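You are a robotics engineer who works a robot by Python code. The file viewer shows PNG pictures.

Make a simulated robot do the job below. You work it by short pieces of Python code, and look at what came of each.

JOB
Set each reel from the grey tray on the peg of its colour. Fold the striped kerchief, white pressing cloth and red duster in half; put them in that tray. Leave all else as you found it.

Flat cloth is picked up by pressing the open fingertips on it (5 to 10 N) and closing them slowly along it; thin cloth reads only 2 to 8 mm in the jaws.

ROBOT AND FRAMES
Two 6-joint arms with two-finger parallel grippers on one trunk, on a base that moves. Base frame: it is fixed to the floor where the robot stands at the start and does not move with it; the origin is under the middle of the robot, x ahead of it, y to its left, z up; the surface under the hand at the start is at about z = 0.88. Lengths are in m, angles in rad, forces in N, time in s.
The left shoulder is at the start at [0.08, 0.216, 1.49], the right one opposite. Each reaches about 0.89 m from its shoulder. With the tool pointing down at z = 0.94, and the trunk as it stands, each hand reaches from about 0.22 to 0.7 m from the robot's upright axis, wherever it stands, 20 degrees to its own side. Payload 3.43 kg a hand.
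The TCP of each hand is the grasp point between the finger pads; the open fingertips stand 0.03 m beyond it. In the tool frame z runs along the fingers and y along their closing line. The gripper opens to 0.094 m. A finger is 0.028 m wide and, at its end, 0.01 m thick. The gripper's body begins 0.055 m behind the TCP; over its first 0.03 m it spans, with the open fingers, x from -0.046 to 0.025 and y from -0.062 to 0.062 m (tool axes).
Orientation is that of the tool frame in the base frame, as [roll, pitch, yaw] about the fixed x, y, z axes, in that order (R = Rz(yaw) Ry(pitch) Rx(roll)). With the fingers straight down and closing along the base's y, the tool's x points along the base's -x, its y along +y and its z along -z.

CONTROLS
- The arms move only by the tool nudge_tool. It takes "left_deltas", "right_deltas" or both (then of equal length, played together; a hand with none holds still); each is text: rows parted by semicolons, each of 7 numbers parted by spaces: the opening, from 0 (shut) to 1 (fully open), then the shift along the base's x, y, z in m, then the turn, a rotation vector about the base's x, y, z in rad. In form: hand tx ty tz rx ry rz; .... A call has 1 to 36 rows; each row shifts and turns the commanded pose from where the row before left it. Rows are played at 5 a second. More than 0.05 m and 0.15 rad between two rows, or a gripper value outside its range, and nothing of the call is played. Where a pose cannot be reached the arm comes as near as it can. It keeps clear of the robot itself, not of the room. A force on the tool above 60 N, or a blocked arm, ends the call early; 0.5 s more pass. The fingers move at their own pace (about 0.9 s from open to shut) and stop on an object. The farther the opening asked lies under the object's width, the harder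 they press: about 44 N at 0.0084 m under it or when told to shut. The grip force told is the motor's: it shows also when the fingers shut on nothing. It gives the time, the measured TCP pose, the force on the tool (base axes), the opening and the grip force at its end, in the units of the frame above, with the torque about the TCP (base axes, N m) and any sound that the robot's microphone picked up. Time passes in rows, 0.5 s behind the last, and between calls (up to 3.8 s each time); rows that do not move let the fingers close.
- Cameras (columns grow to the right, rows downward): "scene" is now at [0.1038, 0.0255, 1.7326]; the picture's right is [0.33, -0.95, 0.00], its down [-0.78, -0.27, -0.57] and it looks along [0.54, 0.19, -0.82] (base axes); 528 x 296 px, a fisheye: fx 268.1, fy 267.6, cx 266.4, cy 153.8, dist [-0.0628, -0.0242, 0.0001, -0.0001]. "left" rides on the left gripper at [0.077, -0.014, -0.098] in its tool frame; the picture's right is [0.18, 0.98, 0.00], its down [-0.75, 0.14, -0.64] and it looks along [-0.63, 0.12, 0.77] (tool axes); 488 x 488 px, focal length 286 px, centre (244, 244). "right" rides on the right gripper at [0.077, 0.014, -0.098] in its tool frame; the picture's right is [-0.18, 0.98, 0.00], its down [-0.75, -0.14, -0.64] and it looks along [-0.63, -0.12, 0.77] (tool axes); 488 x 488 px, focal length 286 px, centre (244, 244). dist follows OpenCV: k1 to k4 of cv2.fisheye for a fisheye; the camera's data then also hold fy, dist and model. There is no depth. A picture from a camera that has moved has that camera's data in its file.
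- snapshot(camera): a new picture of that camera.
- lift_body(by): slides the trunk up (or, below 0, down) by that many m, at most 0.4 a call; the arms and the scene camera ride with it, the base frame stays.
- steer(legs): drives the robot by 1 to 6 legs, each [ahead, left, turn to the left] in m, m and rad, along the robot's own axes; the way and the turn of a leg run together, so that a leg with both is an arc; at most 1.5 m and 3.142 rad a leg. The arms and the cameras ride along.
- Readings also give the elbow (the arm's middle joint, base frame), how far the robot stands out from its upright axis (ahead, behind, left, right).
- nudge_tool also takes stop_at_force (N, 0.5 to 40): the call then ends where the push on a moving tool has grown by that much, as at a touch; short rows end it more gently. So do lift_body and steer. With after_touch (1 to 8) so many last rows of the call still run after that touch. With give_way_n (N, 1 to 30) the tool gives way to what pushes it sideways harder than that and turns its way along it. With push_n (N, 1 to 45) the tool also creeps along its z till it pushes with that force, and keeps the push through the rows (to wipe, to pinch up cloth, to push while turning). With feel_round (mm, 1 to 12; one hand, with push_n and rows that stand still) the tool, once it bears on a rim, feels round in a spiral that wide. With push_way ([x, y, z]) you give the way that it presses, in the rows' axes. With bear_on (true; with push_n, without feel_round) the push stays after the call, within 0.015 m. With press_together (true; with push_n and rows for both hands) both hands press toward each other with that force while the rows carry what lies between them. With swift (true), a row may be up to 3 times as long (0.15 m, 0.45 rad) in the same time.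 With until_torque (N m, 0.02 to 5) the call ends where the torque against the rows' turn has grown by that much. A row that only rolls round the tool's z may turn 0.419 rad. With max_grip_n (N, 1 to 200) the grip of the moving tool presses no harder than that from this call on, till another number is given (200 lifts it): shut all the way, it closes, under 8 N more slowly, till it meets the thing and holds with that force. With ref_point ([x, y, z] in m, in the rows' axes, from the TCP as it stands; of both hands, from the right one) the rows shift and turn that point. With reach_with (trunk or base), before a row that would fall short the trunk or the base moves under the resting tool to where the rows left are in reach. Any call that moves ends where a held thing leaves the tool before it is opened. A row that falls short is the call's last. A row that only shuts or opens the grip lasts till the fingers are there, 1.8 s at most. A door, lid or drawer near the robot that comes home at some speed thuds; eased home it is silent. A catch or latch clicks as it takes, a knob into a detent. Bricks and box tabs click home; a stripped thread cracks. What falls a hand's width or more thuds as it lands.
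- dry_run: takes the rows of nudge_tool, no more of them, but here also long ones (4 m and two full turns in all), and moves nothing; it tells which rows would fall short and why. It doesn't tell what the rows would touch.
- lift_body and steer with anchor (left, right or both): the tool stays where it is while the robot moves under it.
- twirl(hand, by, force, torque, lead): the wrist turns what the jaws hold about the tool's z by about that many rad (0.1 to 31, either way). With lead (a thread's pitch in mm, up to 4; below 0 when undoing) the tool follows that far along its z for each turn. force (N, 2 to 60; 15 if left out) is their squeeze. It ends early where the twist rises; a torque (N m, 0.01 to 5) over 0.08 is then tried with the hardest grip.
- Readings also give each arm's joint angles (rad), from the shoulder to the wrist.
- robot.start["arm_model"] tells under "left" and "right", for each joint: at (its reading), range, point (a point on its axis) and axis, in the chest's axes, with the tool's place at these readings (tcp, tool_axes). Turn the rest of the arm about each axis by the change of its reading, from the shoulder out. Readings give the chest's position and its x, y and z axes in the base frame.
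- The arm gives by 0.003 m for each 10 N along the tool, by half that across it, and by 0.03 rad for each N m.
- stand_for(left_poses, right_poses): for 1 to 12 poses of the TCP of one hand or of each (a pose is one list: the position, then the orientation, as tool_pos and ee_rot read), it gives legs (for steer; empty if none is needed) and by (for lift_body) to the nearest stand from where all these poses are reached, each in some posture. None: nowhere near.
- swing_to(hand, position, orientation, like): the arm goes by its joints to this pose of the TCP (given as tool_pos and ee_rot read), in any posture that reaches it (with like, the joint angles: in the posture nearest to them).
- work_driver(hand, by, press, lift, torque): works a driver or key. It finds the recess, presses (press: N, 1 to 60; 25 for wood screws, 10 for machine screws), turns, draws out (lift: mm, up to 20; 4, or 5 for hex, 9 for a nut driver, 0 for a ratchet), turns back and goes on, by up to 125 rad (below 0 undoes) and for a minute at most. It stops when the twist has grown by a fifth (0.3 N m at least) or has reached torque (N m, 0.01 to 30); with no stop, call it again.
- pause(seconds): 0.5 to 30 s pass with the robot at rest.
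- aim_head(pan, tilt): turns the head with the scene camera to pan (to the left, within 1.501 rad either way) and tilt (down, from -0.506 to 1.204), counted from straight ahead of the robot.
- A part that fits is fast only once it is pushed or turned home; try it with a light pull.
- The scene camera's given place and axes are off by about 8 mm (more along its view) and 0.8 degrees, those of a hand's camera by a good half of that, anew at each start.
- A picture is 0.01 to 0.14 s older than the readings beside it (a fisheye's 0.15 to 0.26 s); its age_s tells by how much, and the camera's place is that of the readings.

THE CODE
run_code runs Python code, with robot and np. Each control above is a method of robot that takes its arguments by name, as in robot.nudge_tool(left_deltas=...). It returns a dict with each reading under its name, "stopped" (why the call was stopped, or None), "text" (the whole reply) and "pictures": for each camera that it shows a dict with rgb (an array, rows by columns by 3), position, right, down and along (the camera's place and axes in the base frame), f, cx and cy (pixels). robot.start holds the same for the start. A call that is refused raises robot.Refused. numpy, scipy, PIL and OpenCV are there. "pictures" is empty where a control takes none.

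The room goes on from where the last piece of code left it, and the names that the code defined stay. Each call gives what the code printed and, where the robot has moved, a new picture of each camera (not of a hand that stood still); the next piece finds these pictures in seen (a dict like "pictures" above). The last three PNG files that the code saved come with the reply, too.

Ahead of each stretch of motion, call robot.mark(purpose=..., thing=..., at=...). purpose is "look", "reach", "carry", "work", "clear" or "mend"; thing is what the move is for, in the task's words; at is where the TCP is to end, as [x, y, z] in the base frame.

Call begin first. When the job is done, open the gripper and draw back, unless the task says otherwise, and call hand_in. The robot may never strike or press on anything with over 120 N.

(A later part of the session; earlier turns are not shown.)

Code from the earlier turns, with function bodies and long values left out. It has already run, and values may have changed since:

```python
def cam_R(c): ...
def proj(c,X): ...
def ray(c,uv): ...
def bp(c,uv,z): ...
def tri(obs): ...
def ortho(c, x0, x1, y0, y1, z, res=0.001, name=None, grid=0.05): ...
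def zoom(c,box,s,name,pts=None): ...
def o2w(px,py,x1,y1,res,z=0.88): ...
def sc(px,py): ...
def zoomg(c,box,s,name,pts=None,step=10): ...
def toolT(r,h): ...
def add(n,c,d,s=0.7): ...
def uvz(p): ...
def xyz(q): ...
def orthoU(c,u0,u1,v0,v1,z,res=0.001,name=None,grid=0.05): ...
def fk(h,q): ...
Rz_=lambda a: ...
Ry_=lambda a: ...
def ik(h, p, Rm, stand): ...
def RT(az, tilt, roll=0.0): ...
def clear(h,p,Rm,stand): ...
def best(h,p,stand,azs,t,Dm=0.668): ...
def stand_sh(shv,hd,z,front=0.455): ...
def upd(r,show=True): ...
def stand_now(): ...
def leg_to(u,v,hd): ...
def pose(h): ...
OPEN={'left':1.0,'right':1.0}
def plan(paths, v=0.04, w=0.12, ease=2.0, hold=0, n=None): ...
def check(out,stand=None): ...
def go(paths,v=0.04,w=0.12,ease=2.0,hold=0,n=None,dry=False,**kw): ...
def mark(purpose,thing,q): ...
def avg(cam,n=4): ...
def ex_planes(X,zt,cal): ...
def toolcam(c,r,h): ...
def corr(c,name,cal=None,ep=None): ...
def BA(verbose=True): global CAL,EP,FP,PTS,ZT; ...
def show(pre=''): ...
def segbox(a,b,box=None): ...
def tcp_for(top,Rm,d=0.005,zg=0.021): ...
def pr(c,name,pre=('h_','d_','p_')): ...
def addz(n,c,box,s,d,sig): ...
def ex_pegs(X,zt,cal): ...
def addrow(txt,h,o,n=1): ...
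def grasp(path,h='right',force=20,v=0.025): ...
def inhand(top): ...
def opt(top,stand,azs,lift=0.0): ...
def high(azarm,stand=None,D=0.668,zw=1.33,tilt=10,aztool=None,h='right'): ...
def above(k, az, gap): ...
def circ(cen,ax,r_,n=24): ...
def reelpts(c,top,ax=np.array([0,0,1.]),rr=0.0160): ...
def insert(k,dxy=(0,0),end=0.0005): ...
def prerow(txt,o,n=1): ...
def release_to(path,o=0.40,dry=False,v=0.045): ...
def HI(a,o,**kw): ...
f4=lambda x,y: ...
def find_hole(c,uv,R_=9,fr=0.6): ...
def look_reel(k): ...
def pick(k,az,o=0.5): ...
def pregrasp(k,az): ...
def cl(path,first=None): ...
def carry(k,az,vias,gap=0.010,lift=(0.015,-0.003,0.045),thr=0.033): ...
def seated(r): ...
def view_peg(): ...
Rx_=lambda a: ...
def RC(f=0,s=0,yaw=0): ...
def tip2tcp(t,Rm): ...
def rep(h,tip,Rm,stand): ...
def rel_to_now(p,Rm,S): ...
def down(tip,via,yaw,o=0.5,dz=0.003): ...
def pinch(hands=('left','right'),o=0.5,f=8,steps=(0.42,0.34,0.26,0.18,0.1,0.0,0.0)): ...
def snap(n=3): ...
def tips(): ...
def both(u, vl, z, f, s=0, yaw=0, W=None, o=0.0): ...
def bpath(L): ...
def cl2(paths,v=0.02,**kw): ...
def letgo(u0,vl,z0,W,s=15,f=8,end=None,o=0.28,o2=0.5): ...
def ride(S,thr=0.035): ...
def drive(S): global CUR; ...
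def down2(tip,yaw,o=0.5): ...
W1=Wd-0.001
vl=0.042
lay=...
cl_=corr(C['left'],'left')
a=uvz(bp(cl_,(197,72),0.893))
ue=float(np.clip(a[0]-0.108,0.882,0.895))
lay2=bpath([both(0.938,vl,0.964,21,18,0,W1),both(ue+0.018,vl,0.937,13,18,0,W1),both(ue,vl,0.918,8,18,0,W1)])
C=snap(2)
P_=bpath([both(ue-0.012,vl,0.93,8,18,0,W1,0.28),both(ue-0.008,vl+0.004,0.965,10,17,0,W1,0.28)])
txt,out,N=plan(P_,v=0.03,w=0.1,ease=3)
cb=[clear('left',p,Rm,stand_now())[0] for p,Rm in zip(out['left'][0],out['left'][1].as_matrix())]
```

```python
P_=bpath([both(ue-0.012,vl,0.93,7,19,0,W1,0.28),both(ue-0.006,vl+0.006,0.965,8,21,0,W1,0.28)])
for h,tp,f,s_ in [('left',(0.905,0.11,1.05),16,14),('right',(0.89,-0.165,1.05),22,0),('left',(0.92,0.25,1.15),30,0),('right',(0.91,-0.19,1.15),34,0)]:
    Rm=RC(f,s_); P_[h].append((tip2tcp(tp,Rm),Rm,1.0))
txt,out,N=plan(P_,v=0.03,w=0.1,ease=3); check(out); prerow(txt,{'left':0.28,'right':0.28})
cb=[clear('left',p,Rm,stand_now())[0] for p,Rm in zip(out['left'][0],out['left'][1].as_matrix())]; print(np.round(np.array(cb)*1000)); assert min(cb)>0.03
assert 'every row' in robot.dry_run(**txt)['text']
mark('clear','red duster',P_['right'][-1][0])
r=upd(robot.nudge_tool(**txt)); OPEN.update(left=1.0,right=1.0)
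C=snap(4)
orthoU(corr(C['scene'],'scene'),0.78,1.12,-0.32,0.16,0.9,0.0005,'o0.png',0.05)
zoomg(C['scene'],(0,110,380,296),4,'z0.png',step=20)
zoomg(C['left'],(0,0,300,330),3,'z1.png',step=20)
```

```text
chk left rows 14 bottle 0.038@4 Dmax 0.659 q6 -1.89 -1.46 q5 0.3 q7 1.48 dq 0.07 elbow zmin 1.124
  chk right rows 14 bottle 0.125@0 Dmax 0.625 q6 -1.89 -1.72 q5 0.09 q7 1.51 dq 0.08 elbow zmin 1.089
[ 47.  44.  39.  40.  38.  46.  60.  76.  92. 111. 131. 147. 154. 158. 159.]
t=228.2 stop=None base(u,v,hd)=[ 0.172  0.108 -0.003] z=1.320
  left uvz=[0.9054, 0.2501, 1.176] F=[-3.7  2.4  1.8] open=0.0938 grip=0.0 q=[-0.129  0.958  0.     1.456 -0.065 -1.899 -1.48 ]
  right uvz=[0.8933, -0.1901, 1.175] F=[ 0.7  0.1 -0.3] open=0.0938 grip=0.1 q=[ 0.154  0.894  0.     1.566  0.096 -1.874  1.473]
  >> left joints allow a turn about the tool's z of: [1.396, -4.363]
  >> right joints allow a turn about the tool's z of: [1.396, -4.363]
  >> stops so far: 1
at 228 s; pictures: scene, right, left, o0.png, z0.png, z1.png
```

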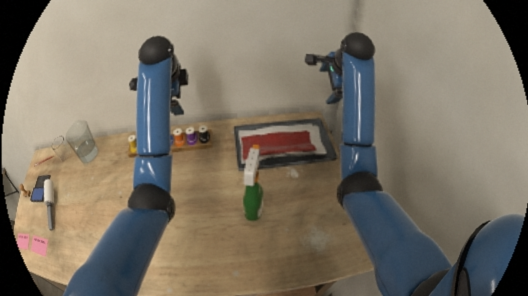

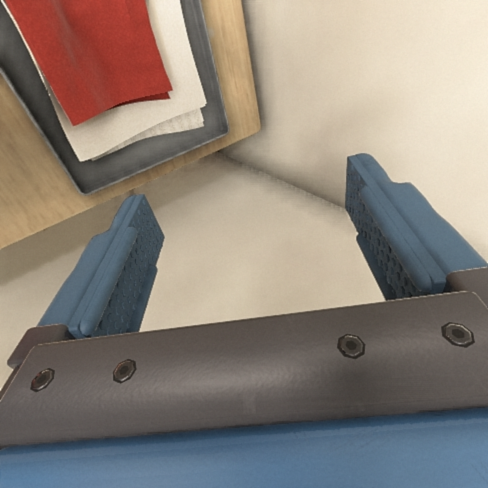

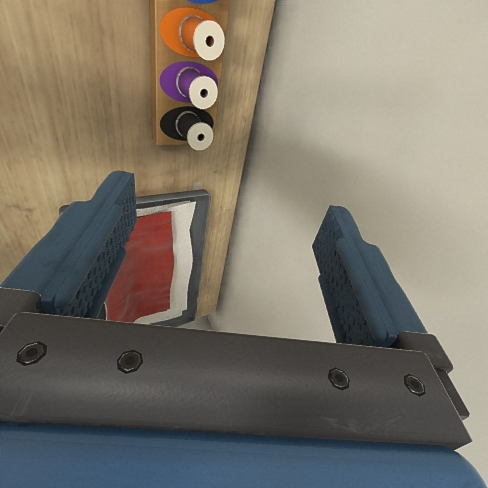

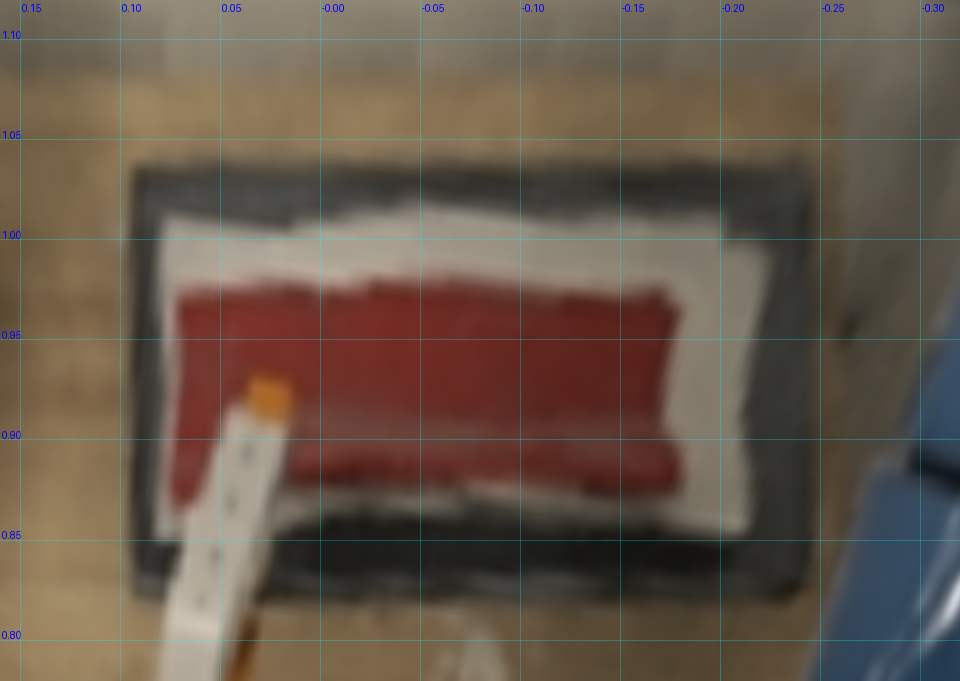

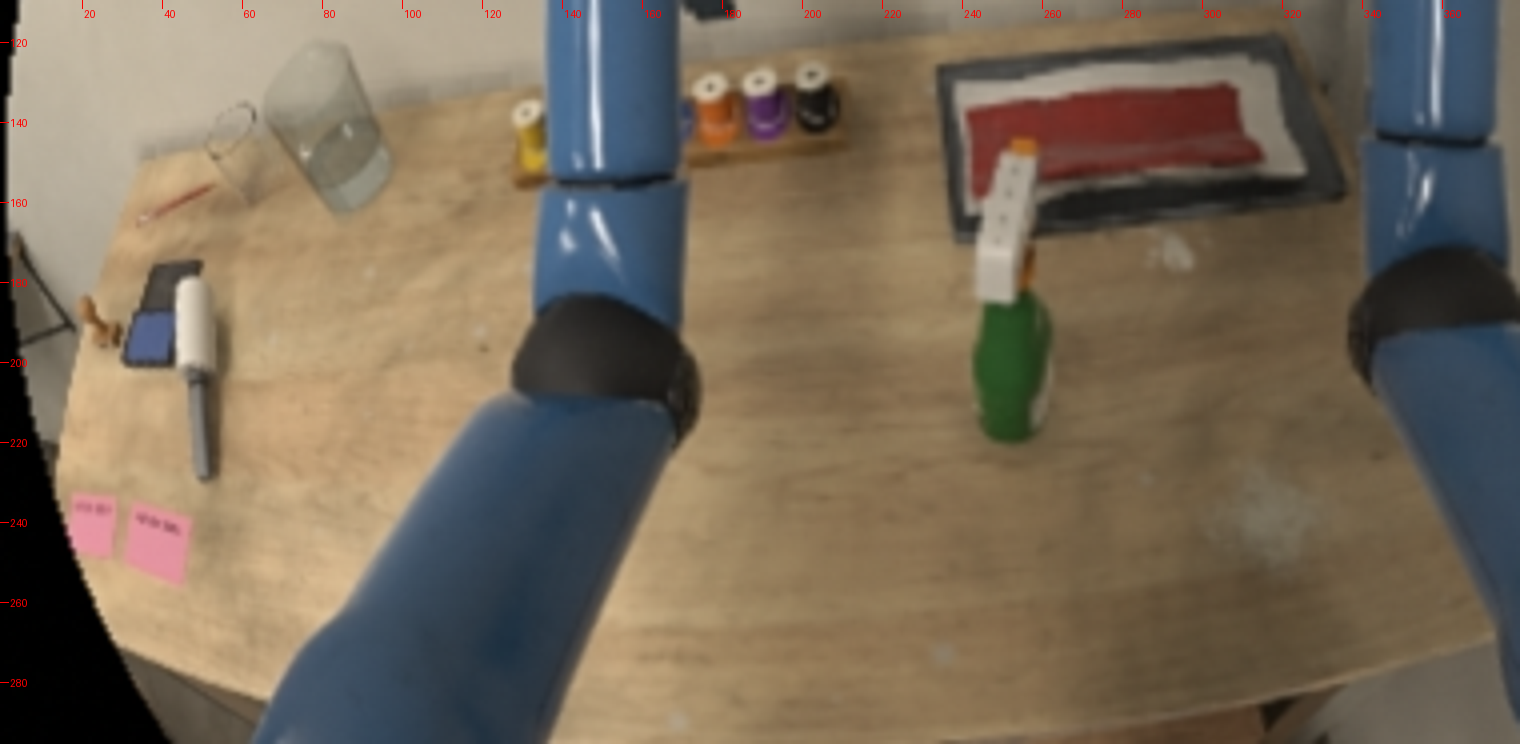

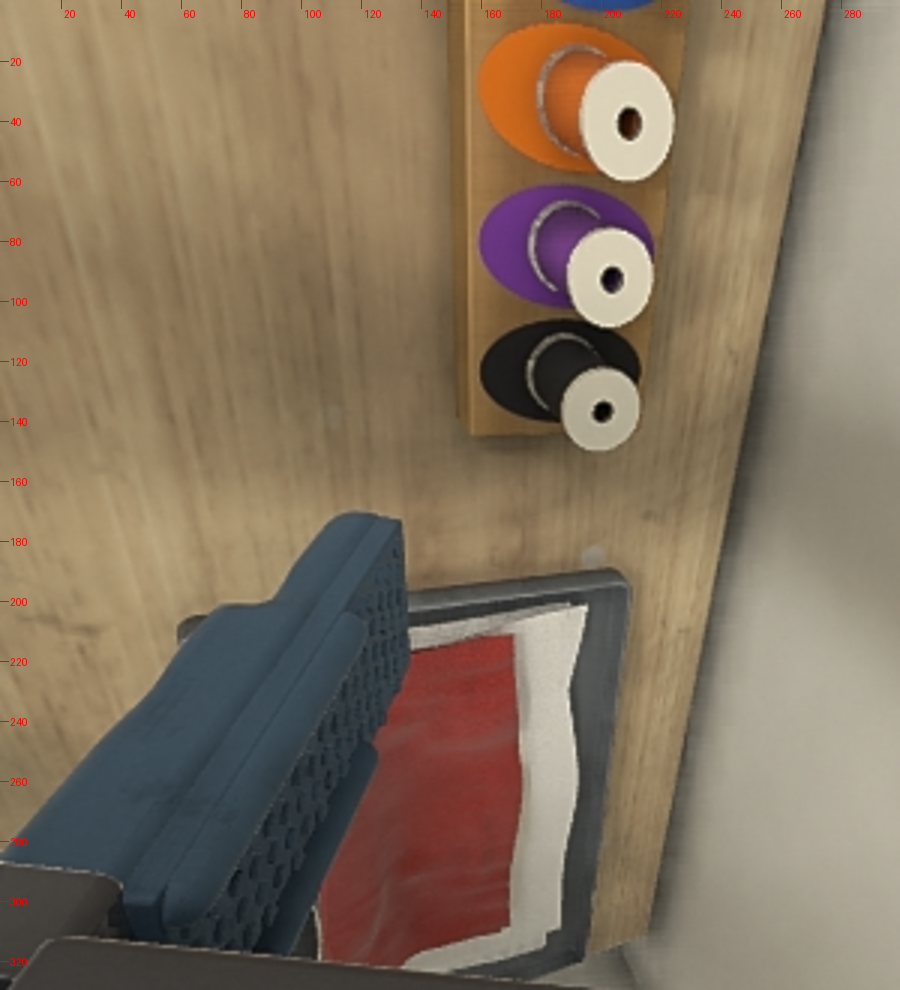

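```python
cs=corr(C['scene'],'scene'); cr_=corr(C['right'],'right'); cl_=corr(C['left'],'left')
f4=lambda x,y:np.array([x/4-.5,110+y/4-.5])
for nm,a,b in [('red fold right',(74,126),f4(1264,162)),('red edge right',(172,90),f4(1232,84)),('white fold right',(80,162),f4(1307,178)),('white edge right',(207,105),f4(1271,57))]:
    X,e=tri([(cr_,np.array(a,float)),(cs,b)]); print(nm,uvz(X),e)
print('tray corners',[uvz(bp(cs,f4(*q),0.89)) for q in [(936,66),(955,243),(1347,197),(1281,35)]])
print('nozzle px',proj(cs,PTS['noz'])[0],'seen',f4(1023,147))
zoomg(C['right'],(0,0,270,210),5,'z0.png',step=20)
```

```text
red fold right [ 0.867 -0.177  0.907] [array([-0.2, -0.6]), array([ 0.1, -0. ])]
red edge right [ 0.984 -0.18   0.889] [array([0. , 0.9]), array([-0.2, -0. ])]
white fold right [ 0.854 -0.214  0.895] [array([0., 0.]), array([-0.,  0.])]
white edge right [ 1.021 -0.22   0.887] [array([0. , 9.5]), array([-2.8, -0.3])]
tray corners [array([1.047, 0.094, 0.89 ]), array([0.831, 0.094, 0.89 ]), array([ 0.831, -0.246,  0.89 ]), array([ 1.047, -0.249,  0.89 ])]
nozzle px [256.182 145.932] seen [255.25 146.25]
at 228 s; pictures: z0.png
```

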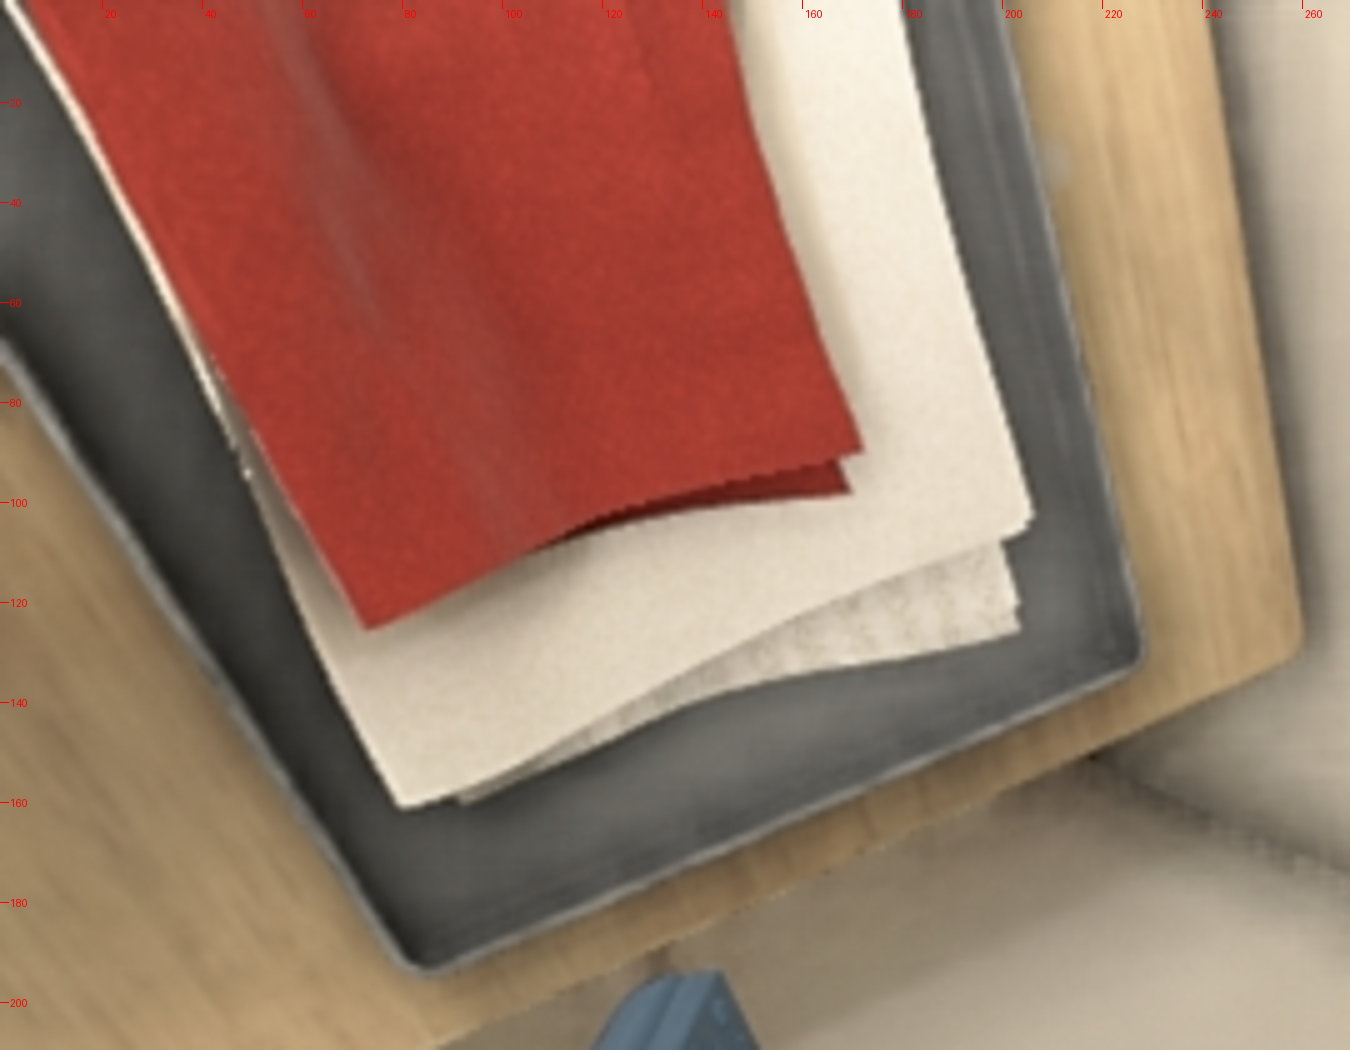

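Request:
hand_in()

```text
Handed in.
```

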